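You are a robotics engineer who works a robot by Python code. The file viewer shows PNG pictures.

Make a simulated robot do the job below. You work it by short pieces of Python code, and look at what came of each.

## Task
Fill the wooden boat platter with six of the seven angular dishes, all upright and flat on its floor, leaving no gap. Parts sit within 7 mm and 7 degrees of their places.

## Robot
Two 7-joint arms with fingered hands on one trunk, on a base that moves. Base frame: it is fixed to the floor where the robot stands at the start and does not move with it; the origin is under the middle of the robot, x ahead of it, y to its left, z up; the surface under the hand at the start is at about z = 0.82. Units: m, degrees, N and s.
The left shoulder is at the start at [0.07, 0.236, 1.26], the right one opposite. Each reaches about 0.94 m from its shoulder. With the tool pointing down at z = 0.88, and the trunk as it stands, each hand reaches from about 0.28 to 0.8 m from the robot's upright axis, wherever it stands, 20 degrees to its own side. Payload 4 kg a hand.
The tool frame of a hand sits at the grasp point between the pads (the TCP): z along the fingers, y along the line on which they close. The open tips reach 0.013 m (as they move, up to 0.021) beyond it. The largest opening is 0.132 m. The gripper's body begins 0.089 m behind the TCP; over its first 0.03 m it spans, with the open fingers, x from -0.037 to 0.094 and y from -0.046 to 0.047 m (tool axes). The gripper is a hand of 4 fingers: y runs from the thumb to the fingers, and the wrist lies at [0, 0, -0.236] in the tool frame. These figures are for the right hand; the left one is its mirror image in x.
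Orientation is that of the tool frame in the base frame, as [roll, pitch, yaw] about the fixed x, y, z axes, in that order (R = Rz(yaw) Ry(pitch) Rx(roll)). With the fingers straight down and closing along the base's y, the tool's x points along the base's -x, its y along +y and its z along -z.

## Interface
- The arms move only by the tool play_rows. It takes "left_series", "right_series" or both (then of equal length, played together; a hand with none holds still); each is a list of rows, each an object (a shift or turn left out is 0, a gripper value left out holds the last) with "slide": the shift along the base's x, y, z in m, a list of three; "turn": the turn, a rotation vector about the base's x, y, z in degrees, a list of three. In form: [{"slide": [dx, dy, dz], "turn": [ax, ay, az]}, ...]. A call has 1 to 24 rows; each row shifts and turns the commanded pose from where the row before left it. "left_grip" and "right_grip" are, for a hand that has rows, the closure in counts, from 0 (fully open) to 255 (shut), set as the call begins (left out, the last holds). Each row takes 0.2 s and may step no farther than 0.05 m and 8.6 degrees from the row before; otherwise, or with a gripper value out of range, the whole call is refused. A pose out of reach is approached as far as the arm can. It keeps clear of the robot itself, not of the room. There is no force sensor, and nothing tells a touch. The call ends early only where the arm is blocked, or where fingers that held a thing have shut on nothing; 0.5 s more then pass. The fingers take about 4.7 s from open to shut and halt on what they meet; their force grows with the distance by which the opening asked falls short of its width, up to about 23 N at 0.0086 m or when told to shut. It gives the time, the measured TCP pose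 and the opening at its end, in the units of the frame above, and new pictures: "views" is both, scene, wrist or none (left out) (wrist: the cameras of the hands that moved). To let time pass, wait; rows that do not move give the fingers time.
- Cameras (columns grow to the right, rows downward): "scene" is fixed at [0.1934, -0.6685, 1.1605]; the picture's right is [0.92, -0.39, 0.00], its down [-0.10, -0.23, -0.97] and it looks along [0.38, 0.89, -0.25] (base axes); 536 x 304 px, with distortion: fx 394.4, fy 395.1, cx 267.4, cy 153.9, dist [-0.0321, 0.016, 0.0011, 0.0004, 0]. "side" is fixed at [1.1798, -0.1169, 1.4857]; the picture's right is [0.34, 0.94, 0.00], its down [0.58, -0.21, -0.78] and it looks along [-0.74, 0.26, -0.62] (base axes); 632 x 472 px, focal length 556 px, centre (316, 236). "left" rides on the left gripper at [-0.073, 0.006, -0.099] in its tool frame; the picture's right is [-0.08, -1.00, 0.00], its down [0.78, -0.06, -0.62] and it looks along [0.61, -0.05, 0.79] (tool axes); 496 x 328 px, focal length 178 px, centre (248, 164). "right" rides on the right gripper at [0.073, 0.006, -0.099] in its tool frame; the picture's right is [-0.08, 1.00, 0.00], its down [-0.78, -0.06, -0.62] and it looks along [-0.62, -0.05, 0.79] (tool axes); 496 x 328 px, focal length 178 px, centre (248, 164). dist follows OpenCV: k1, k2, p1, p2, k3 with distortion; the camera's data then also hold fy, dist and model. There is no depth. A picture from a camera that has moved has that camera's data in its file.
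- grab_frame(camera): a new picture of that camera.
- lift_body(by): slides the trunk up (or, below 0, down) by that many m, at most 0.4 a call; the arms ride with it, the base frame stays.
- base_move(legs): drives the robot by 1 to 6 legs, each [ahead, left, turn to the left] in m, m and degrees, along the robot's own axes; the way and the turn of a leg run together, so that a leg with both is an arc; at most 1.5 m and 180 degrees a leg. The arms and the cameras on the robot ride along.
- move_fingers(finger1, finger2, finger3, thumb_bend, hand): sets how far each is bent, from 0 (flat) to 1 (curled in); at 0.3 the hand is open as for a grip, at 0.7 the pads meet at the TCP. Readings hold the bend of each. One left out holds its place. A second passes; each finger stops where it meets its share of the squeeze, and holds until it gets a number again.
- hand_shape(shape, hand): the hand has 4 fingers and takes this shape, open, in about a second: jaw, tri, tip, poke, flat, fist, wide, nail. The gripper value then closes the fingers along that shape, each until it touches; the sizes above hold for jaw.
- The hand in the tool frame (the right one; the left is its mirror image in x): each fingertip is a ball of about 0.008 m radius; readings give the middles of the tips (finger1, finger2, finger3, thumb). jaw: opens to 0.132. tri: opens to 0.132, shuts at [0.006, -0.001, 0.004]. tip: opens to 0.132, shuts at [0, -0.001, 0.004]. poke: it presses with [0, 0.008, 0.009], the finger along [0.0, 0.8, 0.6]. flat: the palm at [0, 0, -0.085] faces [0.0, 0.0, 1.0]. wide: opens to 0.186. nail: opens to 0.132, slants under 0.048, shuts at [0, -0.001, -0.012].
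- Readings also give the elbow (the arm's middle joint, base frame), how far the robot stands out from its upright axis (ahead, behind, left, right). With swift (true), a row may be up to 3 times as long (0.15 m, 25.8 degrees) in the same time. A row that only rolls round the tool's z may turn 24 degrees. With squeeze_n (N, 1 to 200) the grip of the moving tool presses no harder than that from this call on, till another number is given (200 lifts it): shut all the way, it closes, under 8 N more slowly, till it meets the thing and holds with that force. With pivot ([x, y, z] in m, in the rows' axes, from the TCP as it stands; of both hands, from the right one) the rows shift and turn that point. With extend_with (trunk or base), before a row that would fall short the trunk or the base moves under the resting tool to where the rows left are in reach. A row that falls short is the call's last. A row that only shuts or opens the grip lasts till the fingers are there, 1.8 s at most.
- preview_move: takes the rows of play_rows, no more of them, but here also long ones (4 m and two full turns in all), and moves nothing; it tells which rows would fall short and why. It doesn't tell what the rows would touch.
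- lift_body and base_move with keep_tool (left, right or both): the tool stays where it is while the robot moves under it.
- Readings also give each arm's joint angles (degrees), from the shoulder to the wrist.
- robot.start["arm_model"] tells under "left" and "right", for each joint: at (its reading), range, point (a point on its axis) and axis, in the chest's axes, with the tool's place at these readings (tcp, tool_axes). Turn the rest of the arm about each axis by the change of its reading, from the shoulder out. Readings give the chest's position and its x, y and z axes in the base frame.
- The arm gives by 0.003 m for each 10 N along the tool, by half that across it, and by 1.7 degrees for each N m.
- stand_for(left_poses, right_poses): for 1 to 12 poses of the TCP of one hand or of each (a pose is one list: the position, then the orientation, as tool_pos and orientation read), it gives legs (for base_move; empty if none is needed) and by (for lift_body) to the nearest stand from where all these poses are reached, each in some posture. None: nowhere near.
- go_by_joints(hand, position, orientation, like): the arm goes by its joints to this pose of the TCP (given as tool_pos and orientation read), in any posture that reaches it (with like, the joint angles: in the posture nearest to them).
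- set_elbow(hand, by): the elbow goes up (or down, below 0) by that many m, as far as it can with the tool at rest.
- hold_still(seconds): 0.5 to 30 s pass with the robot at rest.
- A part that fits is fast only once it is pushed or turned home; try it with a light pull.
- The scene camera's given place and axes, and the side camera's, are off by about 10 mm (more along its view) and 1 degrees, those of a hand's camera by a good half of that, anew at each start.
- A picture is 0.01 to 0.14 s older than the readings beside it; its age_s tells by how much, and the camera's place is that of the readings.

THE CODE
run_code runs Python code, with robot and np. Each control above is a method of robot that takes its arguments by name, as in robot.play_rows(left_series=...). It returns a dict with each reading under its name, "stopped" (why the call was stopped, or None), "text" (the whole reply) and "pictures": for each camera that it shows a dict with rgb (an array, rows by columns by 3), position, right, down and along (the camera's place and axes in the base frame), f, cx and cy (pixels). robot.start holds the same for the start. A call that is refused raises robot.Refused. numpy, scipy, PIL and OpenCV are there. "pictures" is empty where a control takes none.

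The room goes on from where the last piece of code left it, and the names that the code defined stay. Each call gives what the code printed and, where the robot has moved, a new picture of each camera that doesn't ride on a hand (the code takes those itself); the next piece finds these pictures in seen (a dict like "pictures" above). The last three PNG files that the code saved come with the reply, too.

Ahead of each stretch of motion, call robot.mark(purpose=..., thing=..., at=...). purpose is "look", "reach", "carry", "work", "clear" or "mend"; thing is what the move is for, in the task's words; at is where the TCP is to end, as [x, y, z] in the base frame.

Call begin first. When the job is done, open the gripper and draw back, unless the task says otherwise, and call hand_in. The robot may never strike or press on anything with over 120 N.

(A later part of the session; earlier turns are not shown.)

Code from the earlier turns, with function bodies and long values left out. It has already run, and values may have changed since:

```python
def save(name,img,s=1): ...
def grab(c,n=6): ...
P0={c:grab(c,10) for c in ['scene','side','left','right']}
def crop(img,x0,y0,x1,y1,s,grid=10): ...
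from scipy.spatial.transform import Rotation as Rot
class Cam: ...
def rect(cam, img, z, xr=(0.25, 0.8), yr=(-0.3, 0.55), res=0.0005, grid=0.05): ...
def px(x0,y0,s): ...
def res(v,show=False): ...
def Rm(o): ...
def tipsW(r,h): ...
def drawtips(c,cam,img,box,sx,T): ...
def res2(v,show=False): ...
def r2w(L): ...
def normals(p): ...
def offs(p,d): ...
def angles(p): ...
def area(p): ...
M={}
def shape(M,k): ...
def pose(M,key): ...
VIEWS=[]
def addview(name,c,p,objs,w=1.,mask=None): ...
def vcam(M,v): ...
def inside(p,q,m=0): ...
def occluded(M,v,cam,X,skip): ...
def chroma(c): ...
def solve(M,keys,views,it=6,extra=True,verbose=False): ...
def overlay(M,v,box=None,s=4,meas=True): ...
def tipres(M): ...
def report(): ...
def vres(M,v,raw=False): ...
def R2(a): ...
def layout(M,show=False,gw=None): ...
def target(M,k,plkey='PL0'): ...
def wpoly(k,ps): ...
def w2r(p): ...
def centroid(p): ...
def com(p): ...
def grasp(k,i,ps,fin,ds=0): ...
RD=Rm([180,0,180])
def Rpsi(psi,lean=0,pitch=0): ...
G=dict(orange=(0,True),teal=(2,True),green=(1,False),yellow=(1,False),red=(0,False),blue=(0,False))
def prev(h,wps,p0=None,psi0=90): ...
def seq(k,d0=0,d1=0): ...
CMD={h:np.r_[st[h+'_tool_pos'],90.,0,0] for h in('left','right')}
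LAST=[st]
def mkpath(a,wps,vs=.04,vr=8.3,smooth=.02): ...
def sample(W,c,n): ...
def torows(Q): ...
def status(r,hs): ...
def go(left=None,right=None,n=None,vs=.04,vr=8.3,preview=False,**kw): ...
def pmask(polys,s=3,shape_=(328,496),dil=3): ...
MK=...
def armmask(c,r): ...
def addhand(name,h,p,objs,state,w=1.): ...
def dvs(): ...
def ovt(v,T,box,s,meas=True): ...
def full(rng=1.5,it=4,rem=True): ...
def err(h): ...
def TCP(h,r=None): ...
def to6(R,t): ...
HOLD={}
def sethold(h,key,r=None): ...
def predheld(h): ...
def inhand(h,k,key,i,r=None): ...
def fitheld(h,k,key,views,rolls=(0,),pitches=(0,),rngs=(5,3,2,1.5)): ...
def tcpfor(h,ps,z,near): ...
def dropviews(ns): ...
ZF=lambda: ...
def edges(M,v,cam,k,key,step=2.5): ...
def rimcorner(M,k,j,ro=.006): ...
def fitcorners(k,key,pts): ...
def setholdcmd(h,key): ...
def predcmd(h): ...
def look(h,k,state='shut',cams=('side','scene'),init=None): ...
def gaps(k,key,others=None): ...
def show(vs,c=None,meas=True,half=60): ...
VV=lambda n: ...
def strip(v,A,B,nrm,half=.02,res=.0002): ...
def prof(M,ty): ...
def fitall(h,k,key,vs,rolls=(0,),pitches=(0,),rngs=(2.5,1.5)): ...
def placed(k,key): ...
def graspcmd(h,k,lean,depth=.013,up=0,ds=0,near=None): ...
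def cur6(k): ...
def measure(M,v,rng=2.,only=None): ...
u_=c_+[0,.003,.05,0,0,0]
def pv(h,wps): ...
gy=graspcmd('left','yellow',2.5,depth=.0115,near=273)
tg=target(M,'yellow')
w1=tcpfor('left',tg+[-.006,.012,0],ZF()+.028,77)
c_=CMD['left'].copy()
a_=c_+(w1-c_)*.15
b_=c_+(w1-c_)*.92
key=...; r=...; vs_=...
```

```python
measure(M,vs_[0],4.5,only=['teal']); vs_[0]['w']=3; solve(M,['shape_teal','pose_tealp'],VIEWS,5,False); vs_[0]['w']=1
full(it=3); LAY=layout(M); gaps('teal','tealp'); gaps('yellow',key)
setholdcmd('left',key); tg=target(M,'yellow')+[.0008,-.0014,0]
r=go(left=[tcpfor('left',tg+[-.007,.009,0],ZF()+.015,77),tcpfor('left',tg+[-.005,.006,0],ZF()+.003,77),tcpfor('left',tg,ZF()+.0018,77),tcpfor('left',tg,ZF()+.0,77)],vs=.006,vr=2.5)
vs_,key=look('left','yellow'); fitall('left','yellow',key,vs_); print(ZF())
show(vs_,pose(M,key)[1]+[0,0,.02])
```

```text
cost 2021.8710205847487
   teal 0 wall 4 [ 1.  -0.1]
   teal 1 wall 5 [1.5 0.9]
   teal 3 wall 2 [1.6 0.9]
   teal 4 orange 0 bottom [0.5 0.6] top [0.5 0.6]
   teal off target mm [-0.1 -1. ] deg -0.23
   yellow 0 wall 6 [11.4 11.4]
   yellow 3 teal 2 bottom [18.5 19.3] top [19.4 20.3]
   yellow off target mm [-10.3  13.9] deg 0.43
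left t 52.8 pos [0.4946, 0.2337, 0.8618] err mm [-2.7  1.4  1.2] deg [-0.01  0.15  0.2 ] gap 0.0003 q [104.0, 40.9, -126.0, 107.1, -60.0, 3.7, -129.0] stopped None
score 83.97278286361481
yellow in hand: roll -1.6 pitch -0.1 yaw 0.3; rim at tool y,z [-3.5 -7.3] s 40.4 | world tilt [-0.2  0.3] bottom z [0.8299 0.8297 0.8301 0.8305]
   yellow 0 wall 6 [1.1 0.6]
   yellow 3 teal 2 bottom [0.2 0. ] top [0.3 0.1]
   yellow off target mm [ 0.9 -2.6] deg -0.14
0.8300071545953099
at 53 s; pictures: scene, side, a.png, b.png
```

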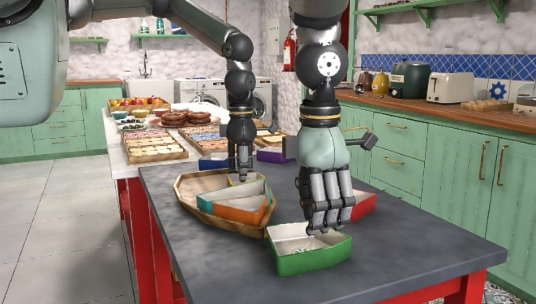

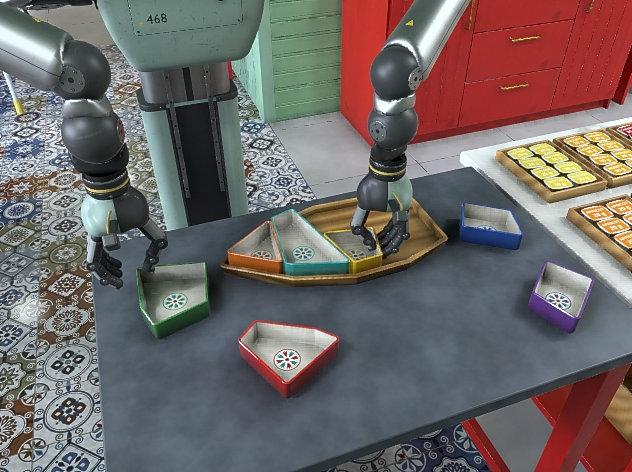

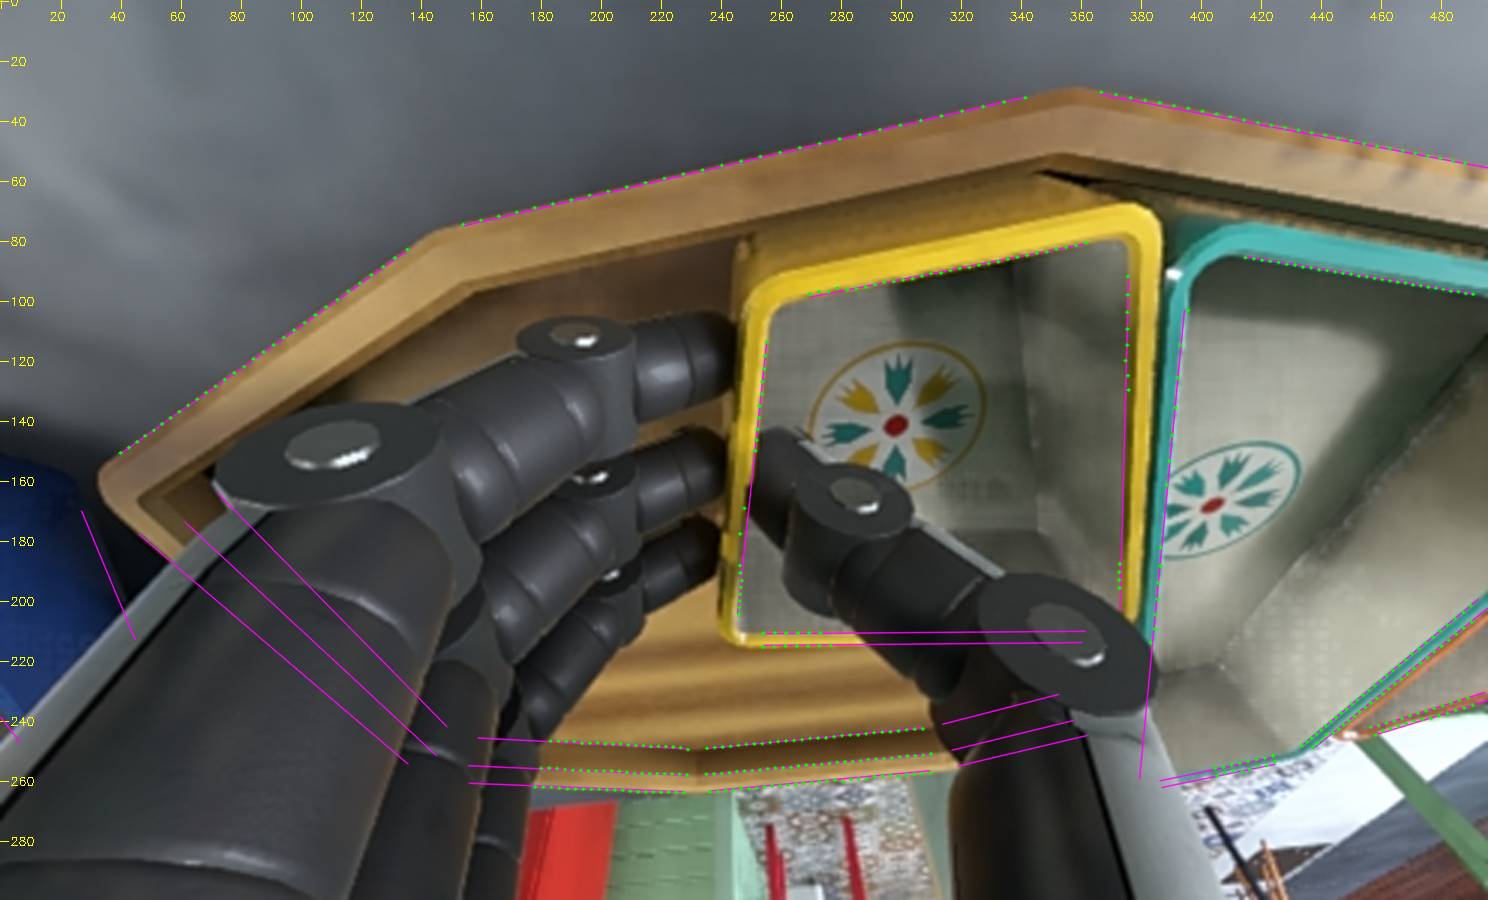

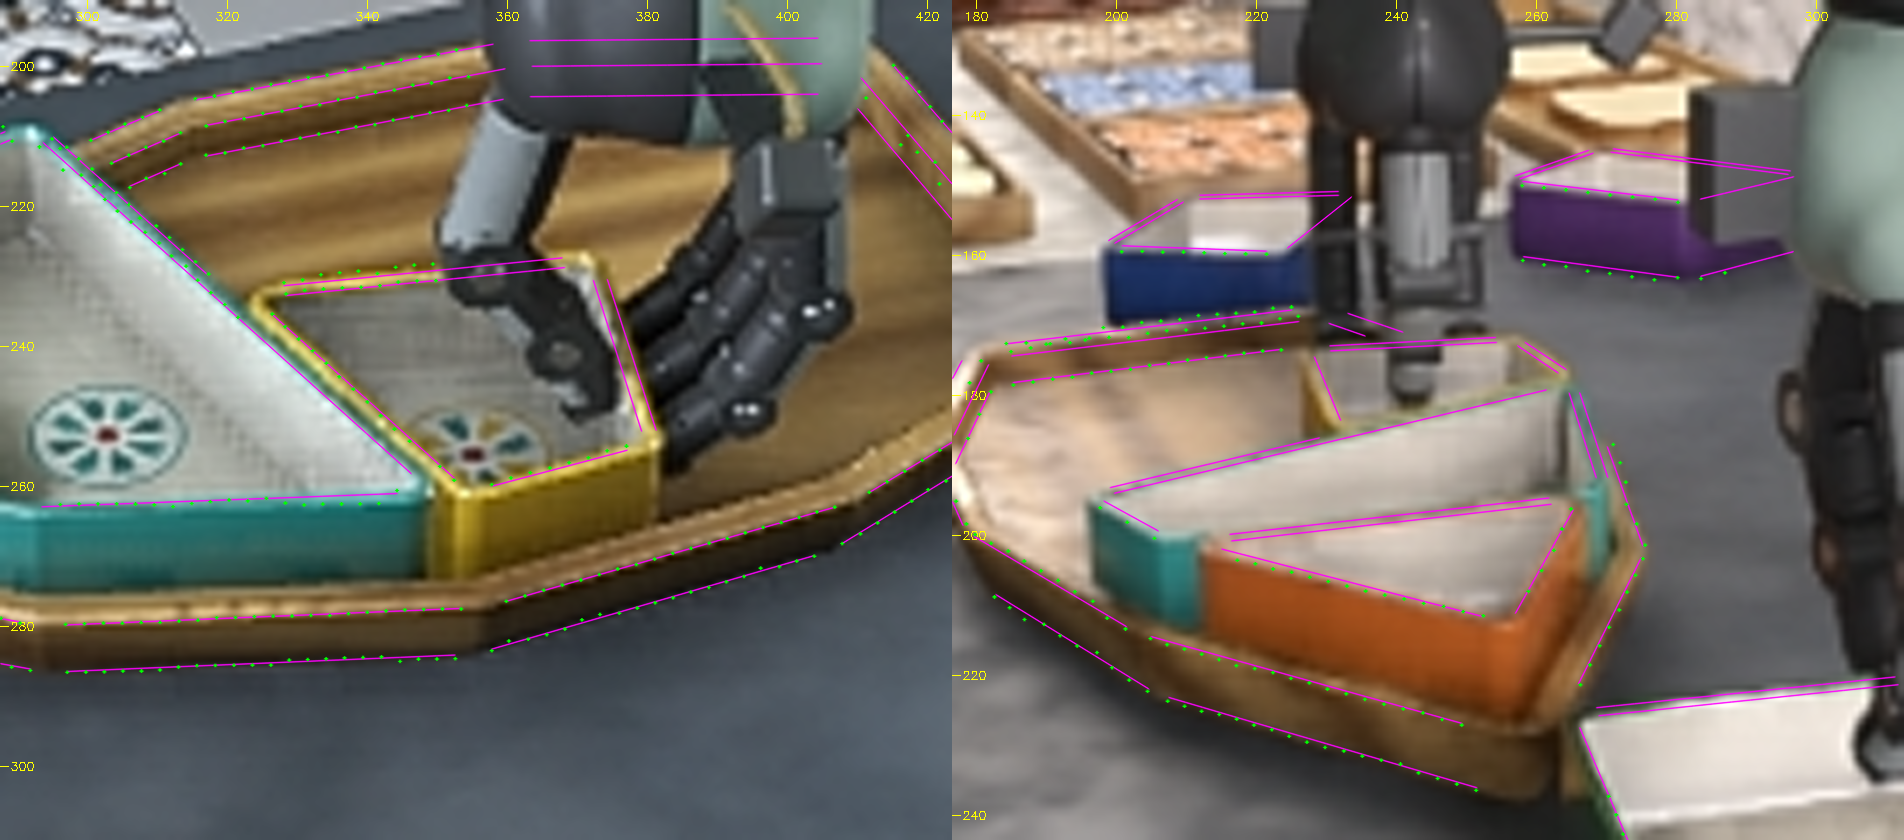

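```python
placed('yellow',key)
gb=graspcmd('left','blue',3,depth=.0115,near=142); print(gb)
u_=CMD['left']+[0,0,.05,0,0,0]
if pv('left',[u_,gb+[0,0,.06,0,0,0],gb]):
    robot.mark(purpose='clear',thing='yellow dish',at=u_[:3].tolist())
    r=go(left=[CMD['left']],n=1,left_grip=215)
    r=go(left=[u_],vs=.02)
    robot.mark(purpose='reach',thing='blue dish',at=gb[:3].tolist())
    r=go(left=[(u_+gb)/2+[0,0,.05,0,0,0],gb+[.003,0,.06,0,0,0]],vs=.035,left_grip=200)
    vs_,_=look('left',None,'open'); vs_[0]['mask']=MK['left','open']|MK['left','shut']
    for rng in(4,2.5):
        for v in vs_: measure(M,v,rng if v['c']=='left' else 2)
        solve(M,['pose_yellowp','shape_blue','dv_'+vs_[0]['name']],VIEWS,3,False)
    full(it=3); LAY=layout(M,True); gaps('yellow','yellowp'); gaps('teal','tealp')
    show(vs_,pose(M,'yellowp')[1]+[0,0,.02])
    for i,near,near2 in((1,269,178),(0,168,77)):
        G['green']=(i,False); g_=graspcmd('right','green',12,near=near); b=grasp('green',i,target(M,'green'),False); p2=b[1]+360*round((near2-b[1])/360); print(i,b)
        pv('right',[g_+[0,0,.05,0,0,0],g_,g_+[0,0,.08,0,0,0],[*b[0],.93,p2,18],[*b[0],.86,p2,18]])
    for i,near,near2 in((0,151,20),(2,294,162)):
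        G['red']=(i,False); g_=graspcmd('right','red',6,near=near); b=grasp('red',i,target(M,'red'),False); p2=b[1]+360*round((near2-b[1])/360); print(i,b)
        pv('right',[g_+[0,0,.05,0,0,0],g_,g_+[0,0,.08,0,0,0],[*b[0],.93,p2,9],[*b[0],.86,p2,9]])
```

```text
[  0.46179274   0.49152887   0.85114408 142.22172668   3.
   0.        ]
[0, 1, 2] every row is in reach
left t 54.2 pos [0.4943, 0.2337, 0.8615] err mm [-3.   1.4  0.9] deg [0.03 0.35 0.1 ] gap 0.0221 q [103.9, 41.0, -126.0, 107.1, -59.9, 3.7, -129.1] stopped None
left t 55.5 pos [0.4952, 0.2334, 0.9087] err mm [-2.1  1.1 -1.9] deg [-0.18  0.29  0.2 ] gap 0.0222 q [109.3, 42.6, -123.6, 109.9, -64.7, 7.8, -127.8] stopped None
left t 58.3 pos [0.4633, 0.4925, 0.9115] err mm [-1.5  1.   0.4] deg [-0.26  0.32  0.08] gap 0.0296 q [116.6, 75.3, -128.8, 99.3, -73.4, 5.4, -105.1] stopped None
cost 2336.614098362149
orange 1 wall 3 [2.  1.1]
orange 2 wall 4 [0.8 2.2]
teal 0 wall 4 [1.4 0.4]
teal 1 wall 5 [1.6 1.6]
teal 3 wall 2 [1.7 1.6]
green 1 wall 1 [1.6 1.5]
green 2 wall 2 [0.7 2.6]
yellow 0 wall 6 [1.7 1.4]
red 4 wall 6 [1.1 1.4]
red 0 wall 7 [1.4 1.9]
red 1 wall 8 [2.  1.9]
blue 3 wall 8 [2.1 0.7]
blue 0 wall 0 [1.5 1.7]
orange 0 teal 4 [1.7 1.3]
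green 3 teal 2 [1.3 1.4]
yellow 3 teal 2 [1.7 1.5]
green 4 yellow 2 [1.6 1.5]
yellow 1 red 3 [1.5 1.7]
blue 1 green 0 [1.3 1.4]
blue 2 red 2 [1.1 1.8]
red 3 green 0 [1.5 1.6]
gaps [1.56207694 1.49921569]
   yellow 0 wall 6 [1.8 0.8]
   yellow 3 teal 2 bottom [1.6 0.3] top [1.6 0.3]
   yellow off target mm [ 0.3 -1.8] deg -0.8
   teal 0 wall 4 [1. 0.]
   teal 1 wall 5 [1.5 1.2]
   teal 3 wall 2 [1.5 1.2]
   teal 4 orange 0 bottom [0.3 0.6] top [0.3 0.6]
   teal 2 yellow 3 bottom [0.3 1.6] top [0.3 1.6]
   teal off target mm [-0.1 -0.9] deg -0.17
1 (array([0.33472956, 0.20075086]), np.float64(177.87364016607475), np.float64(0.07017026273753357), np.float64(0.10175399586849639), np.float64(0.052914096780140196))
[0, 1, 2, 3, 3, 4] right hand would fall short: row 5, 6 (row 5: joint 2, 5 at its end (1 is at the shoulder); short by 0.026 m and 5.0 degrees; no clear posture reaches the last pose from here; it does with the base 0.0 m ahead and 0.1 to the left; it does with the tool turned by [-1.0, -15.0, 0.0] degrees about the base axes; with extend_with the robot looks for a place from which the rows are in reach)
0 (array([0.39845093, 0.25445913]), np.float64(77.05333994030771), np.float64(0.05575296787937452), np.float64(0.120899310896946), np.float64(0.05898916342981522))
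[0, 0, 1, 2, 3, 3, 4] right hand would fall short: row 6, 7 (row 6: the arm would meet the robot's body; short by 0.144 m and 35.0 degrees; no clear posture reaches the last pose from here; it does with the base 0.0 m ahead and 0.2 to the left; it does with the tool turned by [29.0, -7.0, 0.0] degrees about the base axes; with extend_with the robot looks for a place from which the rows are in reach)
0 (array([0.516483  , 0.30468969]), np.float64(19.96316912659161), np.float64(0.035577017138104974), np.float64(0.09485252381225413), np.float64(0.04177018258239341))
[0, 0, 1, 2, 3, 3, 4] right hand would fall short: row 5, 6, 7 (row 5: joint 2 at its end (1 is at the shoulder); short by 0.073 m and 33.0 degrees; no clear posture reaches the last pose from here; it does with the base 0.141 m ahead and 0.141 to the left; it does with the tool turned by [27.0, -13.0, -3.0] degrees about the base axes; with extend_with the robot looks for a place from which the rows are in reach)
2 (array([0.43609174, 0.30419704]), np.float64(163.03174651377475), np.float64(0.058777510501927345), np.float64(0.11254503301452623), np.float64(0.04684805789878178))
[0, 1, 2, 3, 3, 4] right hand would fall short: row 5, 6 (row 5: joint 2, 5 at its end (1 is at the shoulder); short by 0.109 m and 34.0 degrees; no clear posture reaches the last pose from here; it does with the base 0.0 m ahead and 0.2 to the left; it does with the tool turned by [26.0, 14.0, 3.0] degrees about the base axes; with extend_with the robot looks for a place from which the rows are in reach)
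at 58 s; pictures: scene, side, a.png, b.png
```

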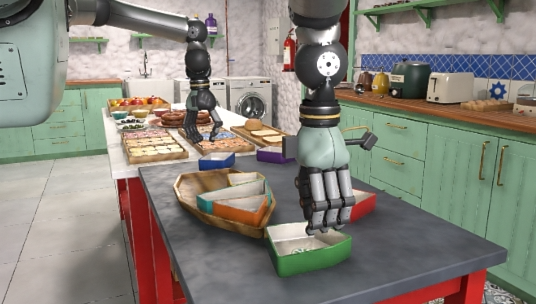

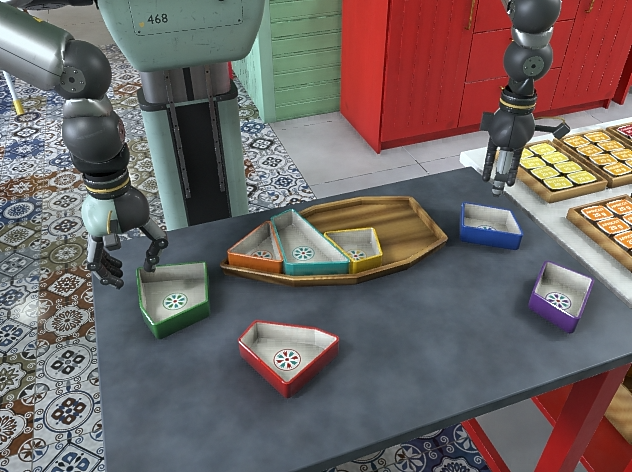

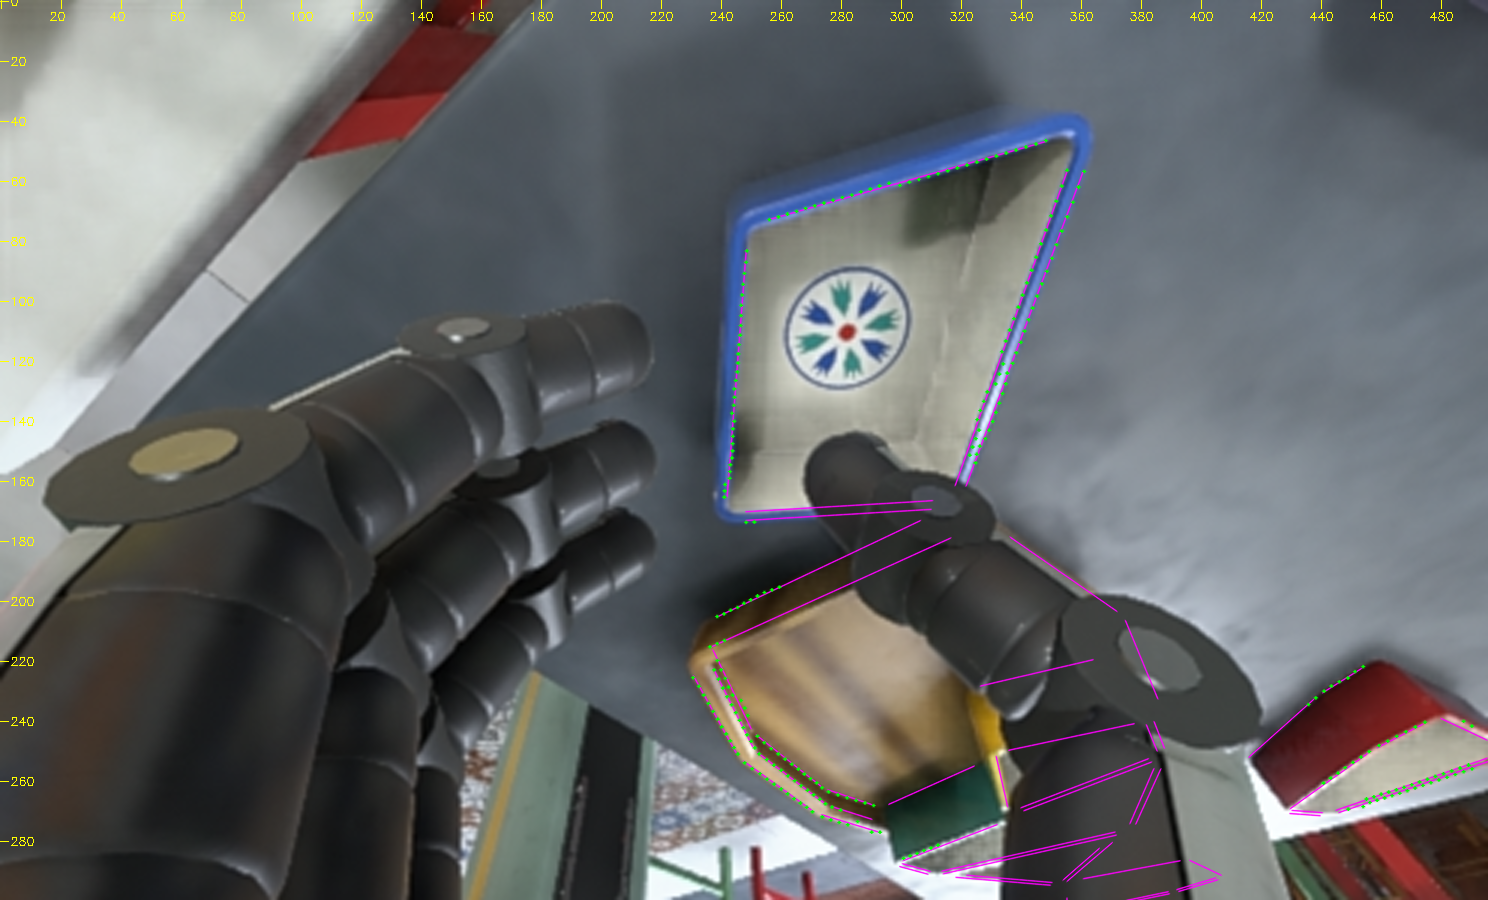

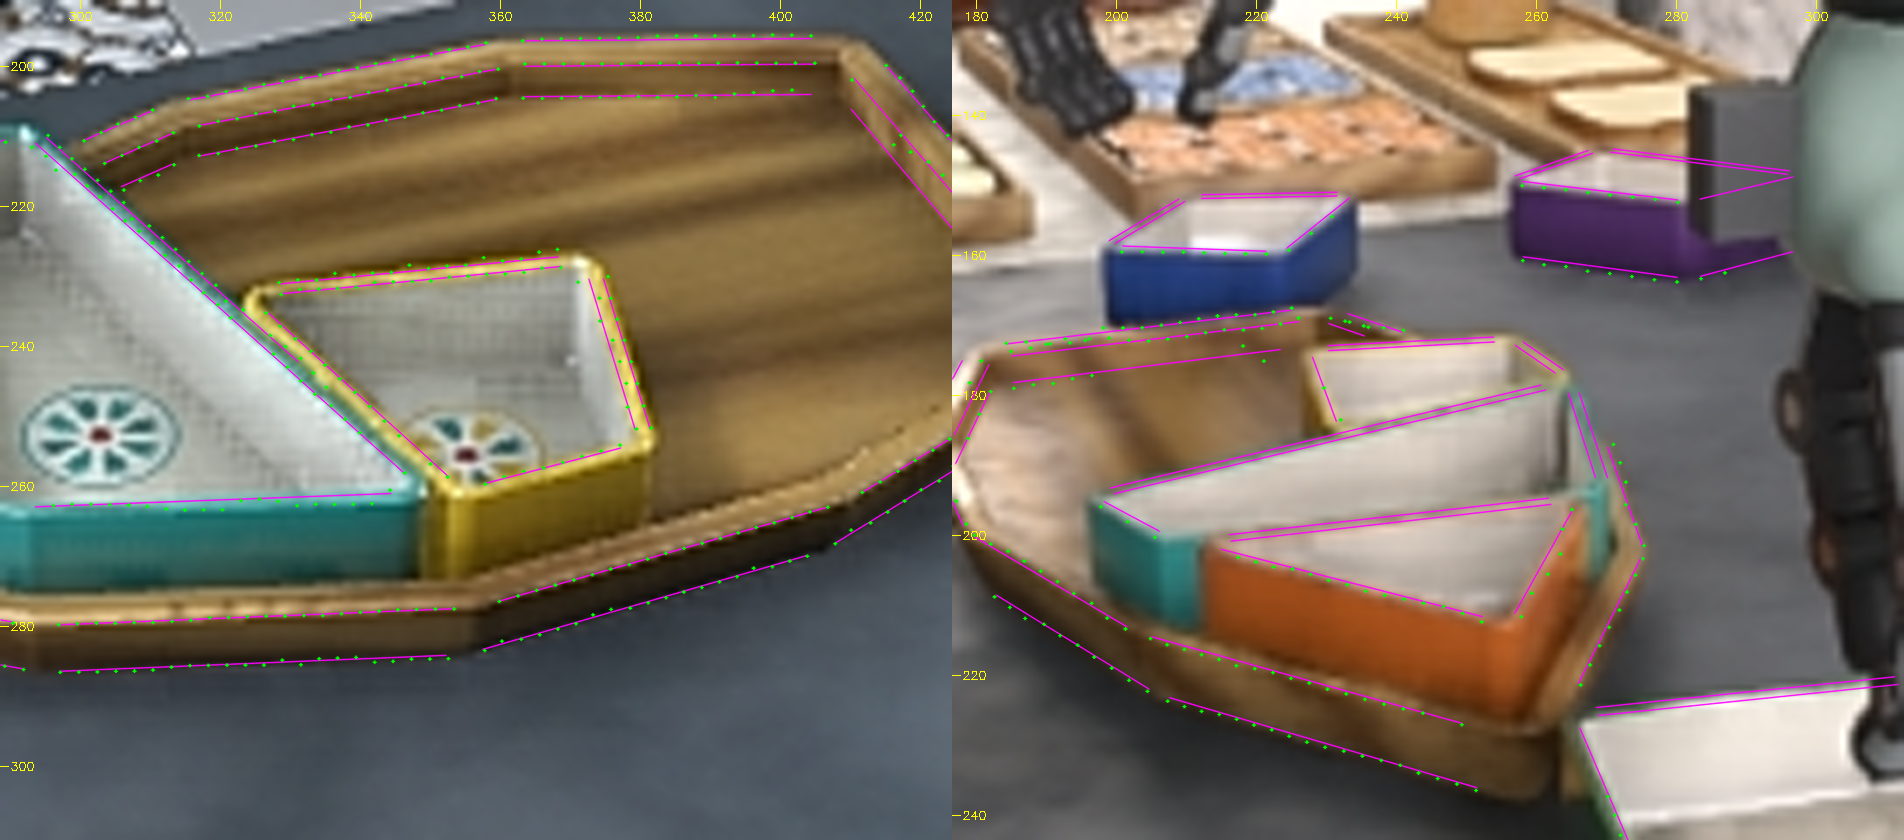

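```python
G['green']=(1,False); G['red']=(0,False)
def as_pose(c): return [*map(float,c[:3]),*map(float,Rot.from_matrix(Rpsi(*c[3:])).as_euler('xyz',degrees=True))]
bg=grasp('green',1,target(M,'green'),False); br=grasp('red',0,target(M,'red'),False); bb=grasp('blue',0,target(M,'blue'),False)
g_=graspcmd('right','green',12,near=269); gr=graspcmd('right','red',5,near=151)
print(robot.stand_for(right_poses=[as_pose(np.r_[bg[0],.86,bg[1],15,0]),as_pose(gr),as_pose(np.r_[br[0],.86,br[1],7,0]),as_pose(np.r_[br[0]+.01,.92,br[1],7,0])],left_poses=[as_pose(gb),as_pose(np.r_[bb[0],.86,bb[1],5,0])])['text'])
for dy in(.15,.2,.24):
    S=np.array([0,-dy,0,0,0,0]); up=np.array([0,0,.065,0,0,0]); pg=np.r_[bg[0],.86,bg[1],18,0]; pr_=np.r_[br[0]+.01,.86,br[1],8,0]; print(dy)
    pv('right',[g_,g_+up,pg+S+up,pg+S,pg+S+up,gr+S+up,gr+S,gr+S+up,pr_+S+up,pr_+S])
print(LAST[0]['text'])
cam=vcam(M,VV('side0')); print(cam.back([(461,152),(463,165),(472,168)],.82))
save('a.png',crop(P0['scene']['rgb'],60,120,220,304,5)); save('b.png',crop(P0['left']['rgb'],130,140,380,328,5))
```

```text
legs: [[0.075, 0.225, 0.0]]
by: 0.0
0.15
[0, 1, 2, 2, 3, 4, 5, 6, 7, 8, 8, 9] right hand would fall short: row 11, 12 (row 11: joint 2 at its end (1 is at the shoulder); short by 0.051 m and 21.0 degrees; no clear posture reaches the last pose from here; it does with the base 0.1 m ahead and 0.0 to the left; it does with the tool turned by [14.0, 5.0, -2.0] degrees about the base axes; with extend_with the robot looks for a place from which the rows are in reach)
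0.2
[0, 1, 2, 2, 3, 4, 5, 6, 7, 8, 8, 9] every row is in reach
0.24
[0, 1, 2, 2, 3, 4, 5, 6, 7, 8, 8, 9] every row is in reach
time_s: 58.3
left_tool_pos: [0.4633, 0.4925, 0.9115]
left_orientation: [-177.1, -0.4, -127.7]
left_finger_gap: 0.0296
left_shape: jaw
left_bend: [0.61, 0.62, 0.61, 0.61]
left_fingertips: [[-0.0234, 0.0215, 0.0055], [-0.0002, 0.0217, 0.0049], [0.023, 0.0233, 0.0054], [-0.0003, -0.0237, 0.0033]]
left_joint angles: [116.6, 75.3, -128.8, 99.3, -73.4, 5.4, -105.1]
left_elbow: [0.1766, 0.5658, 1.292]
right_tool_pos: [0.4754, -0.1825, 0.9116]
right_orientation: [180.0, 0.1, -1.6]
right_finger_gap: 0.0314
right_shape: jaw
right_bend: [0.61, 0.61, 0.61, 0.6]
right_fingertips: [[0.0233, 0.0233, 0.005], [0.0003, 0.0225, 0.0045], [-0.0225, 0.0241, 0.0048], [-0.0003, -0.0243, 0.0039]]
right_joint angles: [112.2, 34.0, -126.3, 114.4, -61.4, 7.3, -101.9]
right_elbow: [0.3558, -0.4111, 1.3556]
left joints allow a turn about the tool's z of: [70.0, -280.0]
trunk travel left (down, up): [-0.739, 0.201]
robot x, y, heading: [-0.0004, -0.0033, -0.1]
stands out: [0.575, 0.288, 0.638, 0.487]
chest position: [0.0042, 0.0022, 1.2591]
chest axes: [[1.0, 0.0001, -0.0032], [-0.0001, 1.0, -0.0012], [0.0032, 0.0012, 1.0]]
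[[0.20428929 0.58538814 0.82      ]
 [0.25741253 0.55862815 0.82      ]
 [0.27581816 0.57095088 0.82      ]]
at 58 s; pictures: scene, side, a.png, b.png
```

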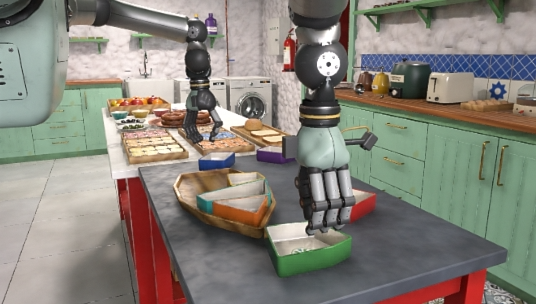

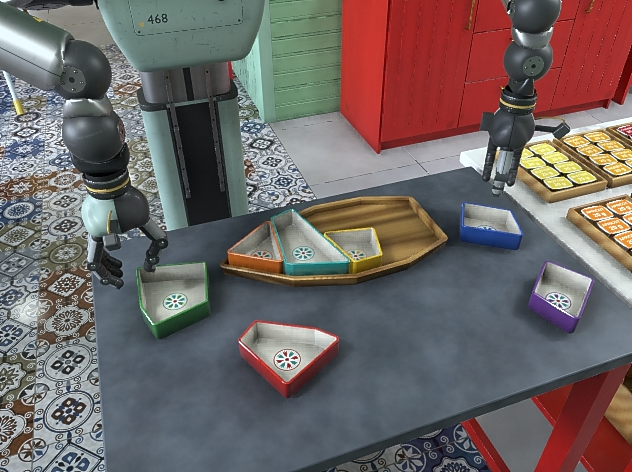

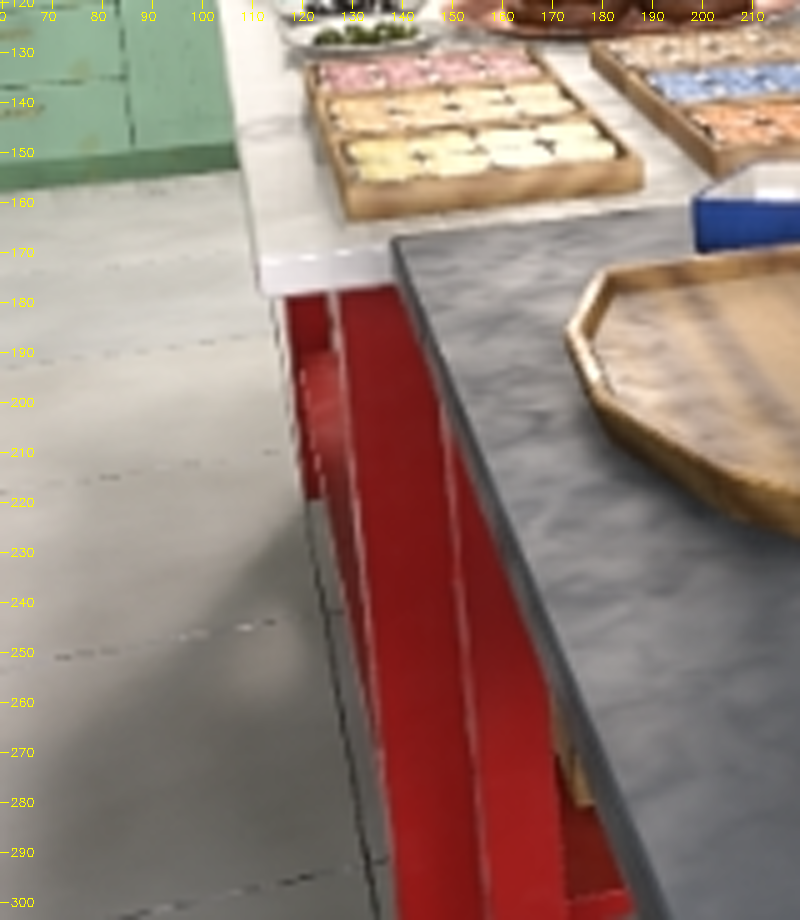

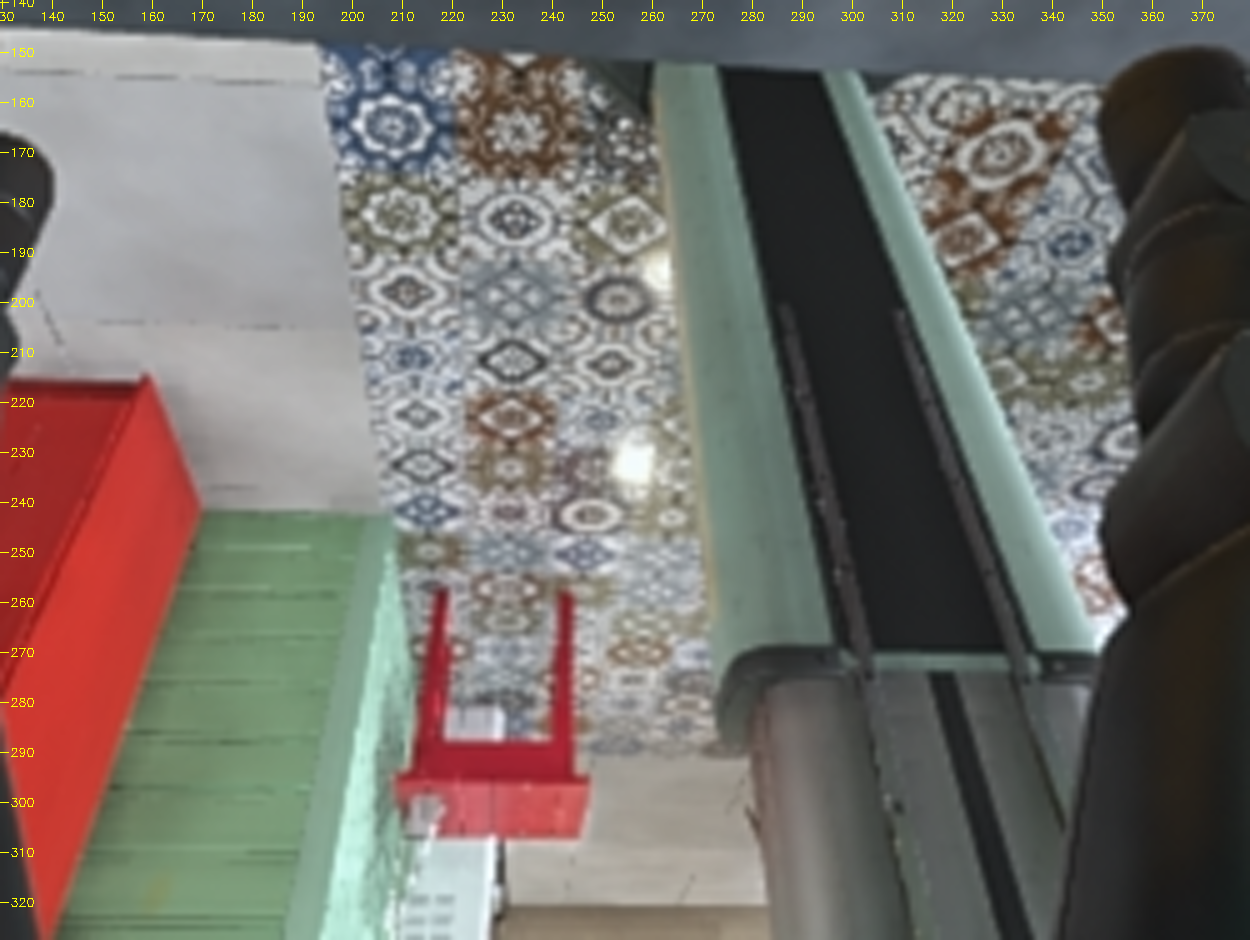

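```python
g_=graspcmd('right','green',13,depth=.012,near=269,ds=0); g_[:3]-=np.array([-.0016,.0012,.0005])
robot.mark(purpose='reach',thing='green dish',at=g_[:3].tolist())
r=go(right=[g_+[0,0,.03,0,-2,0],g_],vs=.016,vr=6); inhand('right','green','green0',1)
r=go(right=[CMD['right']],n=1,right_grip=255); print(r['right_fingertips'])
setholdcmd('right','green0'); tg=target(M,'green')
robot.mark(purpose='carry',thing='green dish',at=tcpfor('right',tg,ZF(),178)[:3].tolist())
r=go(right=[CMD['right']+[0,0,.08,0,0,0]],vs=.018); print(r['right_fingertips'])
vs_,key=look('right','green'); fitall('right','green',key,vs_,rolls=(-8,-5,-2,0,3),pitches=(-2,0,2),rngs=(4,2.5,1.5))
show(vs_,pose(M,key)[1]+[0,0,.02])
```

```text
right t 59.9 pos [0.4759, -0.1845, 0.8506] err mm [-3.   1.6  1. ] deg [-0.1   0.    0.08] gap 0.0312 q [101.3, 45.1, -125.2, 111.3, -50.0, 3.5, -115.3] stopped None
green in hand: roll -12.9 pitch 0.0 yaw 0.1; rim at tool y,z [-4.2 -7.8] s 68.7 | world tilt [] bottom z [0.82 0.82 0.82 0.82 0.82]
right t 62.1 pos [0.4758, -0.1845, 0.8502] err mm [-3.1  1.6  0.6] deg [-0.2   0.   -0.02] gap 0.0013 q [101.3, 45.0, -125.2, 111.3, -50.1, 3.3, -115.1] stopped None
[[0.0225, 0.0078, 0.0052], [0.0003, 0.0071, 0.0051], [-0.023, 0.0066, 0.0056], [-0.0003, -0.0101, 0.0023]]
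right t 63.8 pos [0.4782, -0.1853, 0.9304] err mm [-0.7  0.8  0.8] deg [-0.2   0.   -0.02] gap 0.0012 q [110.2, 47.7, -120.7, 116.0, -58.2, 10.1, -111.3] stopped None
[[0.0225, 0.0078, 0.0052], [0.0003, 0.0071, 0.0051], [-0.023, 0.0066, 0.0056], [-0.0003, -0.0101, 0.0023]]
score 203.89847629163594
green in hand: roll -13.8 pitch 0.2 yaw 0.3; rim at tool y,z [-5.1 -8.6] s 70.7 | world tilt [-1.   0.2] bottom z [0.8989 0.901  0.9007 0.9003 0.8988]
   green 1 wall 1 [ 89.9 191.7]
   green 2 wall 2 [ 67.5 117.4]
   green 3 teal 2 bottom [-333.1 -242.5] top [-332.5 -241.9]
   green 4 yellow 2 bottom [-10112.8 -10112.8] top [-10078.9 -10078.9]
   green off target mm [ 106.8 -326.9] deg 90.44
at 64 s; pictures: scene, side, a.png, b.png
```

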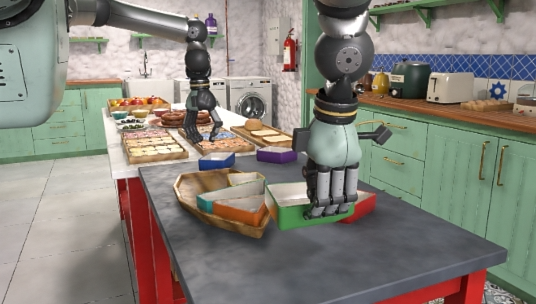

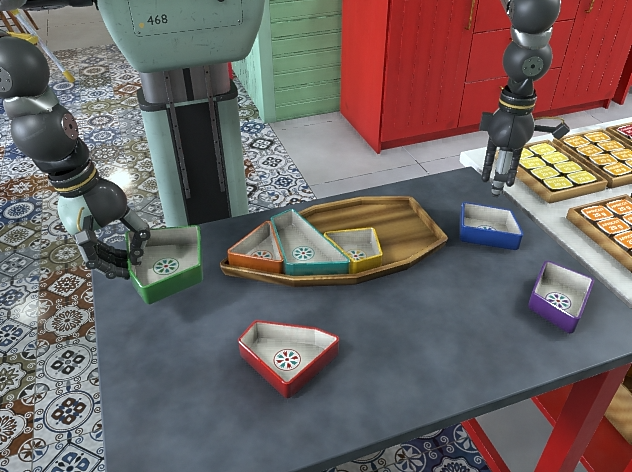

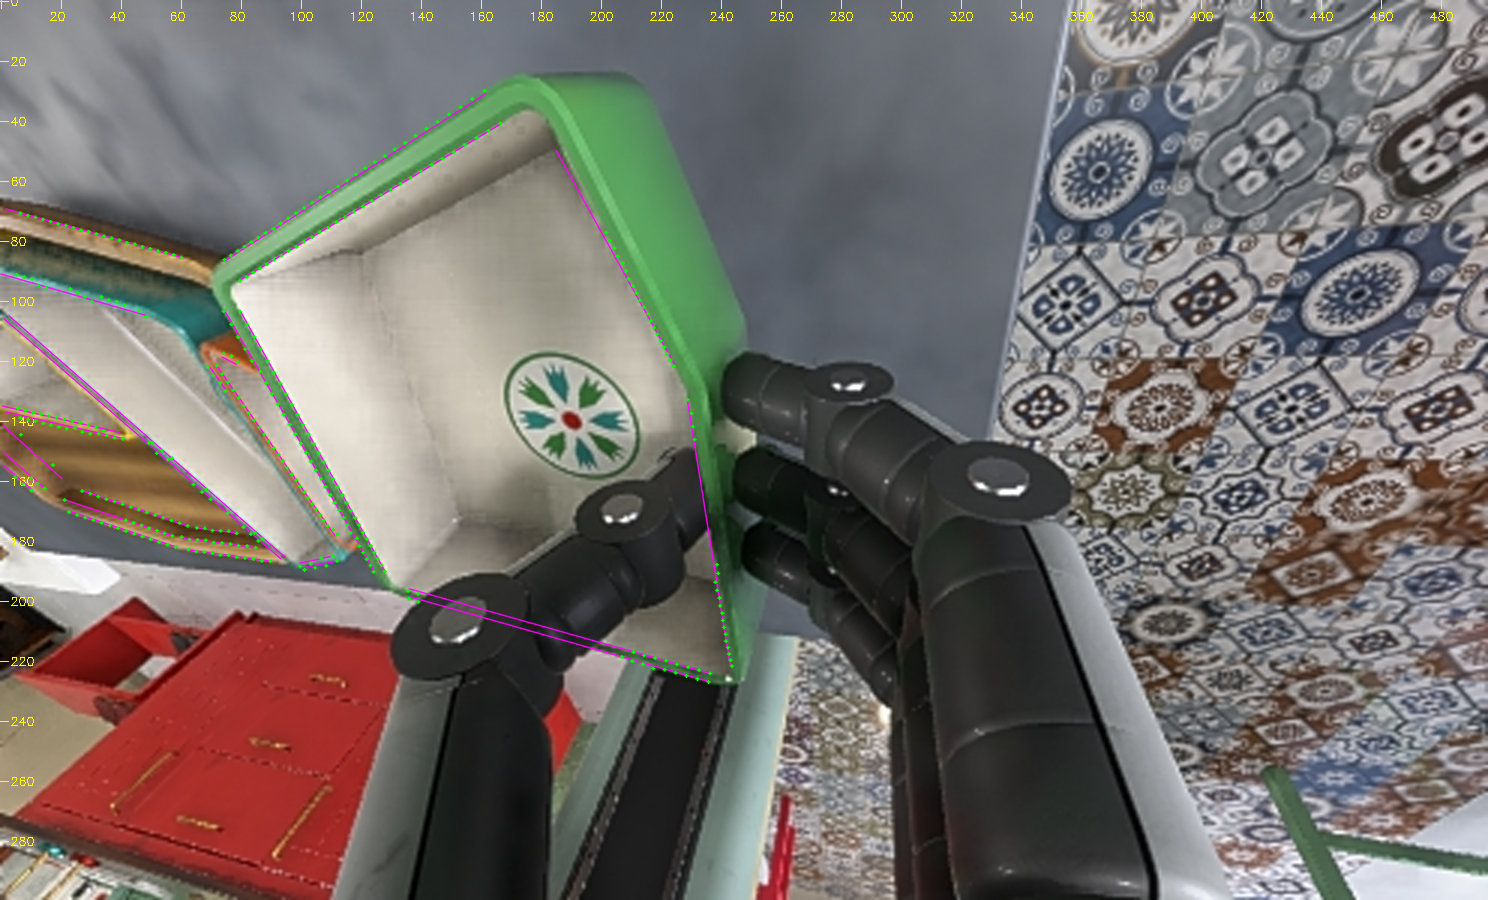

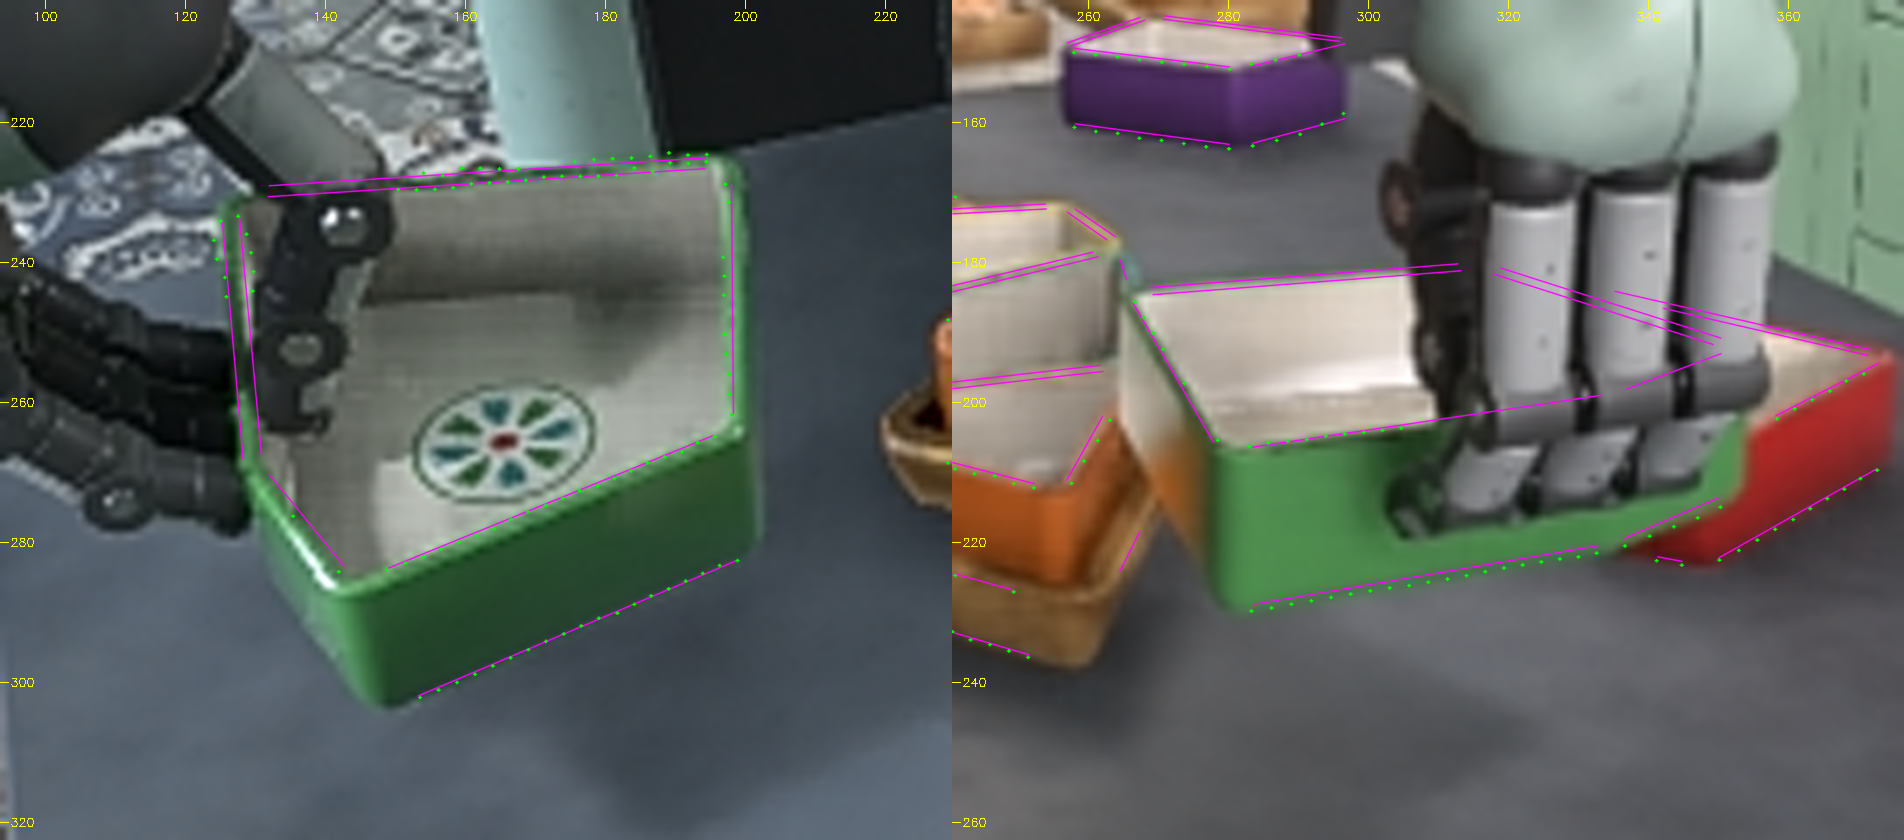

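```python
setholdcmd('right',key); e0={h:err(h) for h in CMD}; Rb={h:TCP(h)[0] for h in CMD}
r=robot.base_move(legs=[[0,.23,0]],keep_tool='left'); print(r['text']); LAST[0]=r
for h in CMD:
    Rt,pt=TCP(h); Rc=Rt@Rb[h].T@Rpsi(*CMD[h][3:]); l,p,a=Rot.from_matrix(RD.T@Rc).as_euler('xyz',degrees=True); psi=90-a; psi+=360*round((CMD[h][3]-psi)/360)
    print(h,CMD[h].round(4)); CMD[h]=np.r_[pt-e0[h],psi,l,p]; print(CMD[h].round(4))
vs_,key=look('right','green'); vl,_=look('left',None,'open',cams=())
save('c.png',overlay(M,vl[0],(0,0,496,300),3)); show(vs_,pose(M,key)[1]+[0,0,.02])
```

```text
time_s: 69.1
left_tool_pos: [0.4622, 0.4921, 0.9121]
left_orientation: [-177.2, -0.4, -127.7]
left_finger_gap: 0.0296
left_shape: jaw
left_bend: [0.61, 0.62, 0.61, 0.61]
left_fingertips: [[-0.0234, 0.0215, 0.0055], [-0.0002, 0.0217, 0.0049], [0.023, 0.0233, 0.0054], [-0.0003, -0.0237, 0.0033]]
left_joint angles: [109.4, 51.9, -122.1, 118.8, -67.1, 1.5, -63.5]
left_elbow: [0.2957, 0.7254, 1.3225]
right_tool_pos: [0.4758, 0.0451, 0.93]
right_orientation: [-166.9, 0.0, -1.4]
right_finger_gap: 0.0008
right_shape: jaw
right_bend: [0.71, 0.71, 0.71, 0.69]
right_fingertips: [[0.023, 0.006, 0.0049], [0.0003, 0.0071, 0.0051], [-0.023, 0.0066, 0.0056], [-0.0003, -0.0101, 0.0023]]
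right_joint angles: [109.9, 47.9, -120.8, 116.2, -57.9, 9.7, -111.4]
right_elbow: [0.3158, -0.2427, 1.3334]
trunk travel left (down, up): [-0.74, 0.2]
robot x, y, heading: [0.0035, 0.2287, 0.1]
stands out: [0.576, 0.288, 0.572, 0.554]
chest position: [0.005, 0.2304, 1.2597]
chest axes: [[1.0, 0.0015, -0.0037], [-0.0015, 1.0, 0.0002], [0.0037, -0.0002, 1.0]]
left [  0.4648   0.4915   0.9111 142.2217   3.       0.    ]
[4.65500e-01 4.92900e-01 9.12800e-01 1.42221e+02 2.90000e+00 1.00000e-04]
right [ 4.789000e-01 -1.861000e-01  9.296000e-01  2.686176e+02  1.300000e+01
  0.000000e+00]
[4.765000e-01 4.430000e-02 9.292000e-01 2.686176e+02 1.330000e+01
 1.000000e-04]
at 69 s; pictures: scene, side, c.png, a.png, b.png
```

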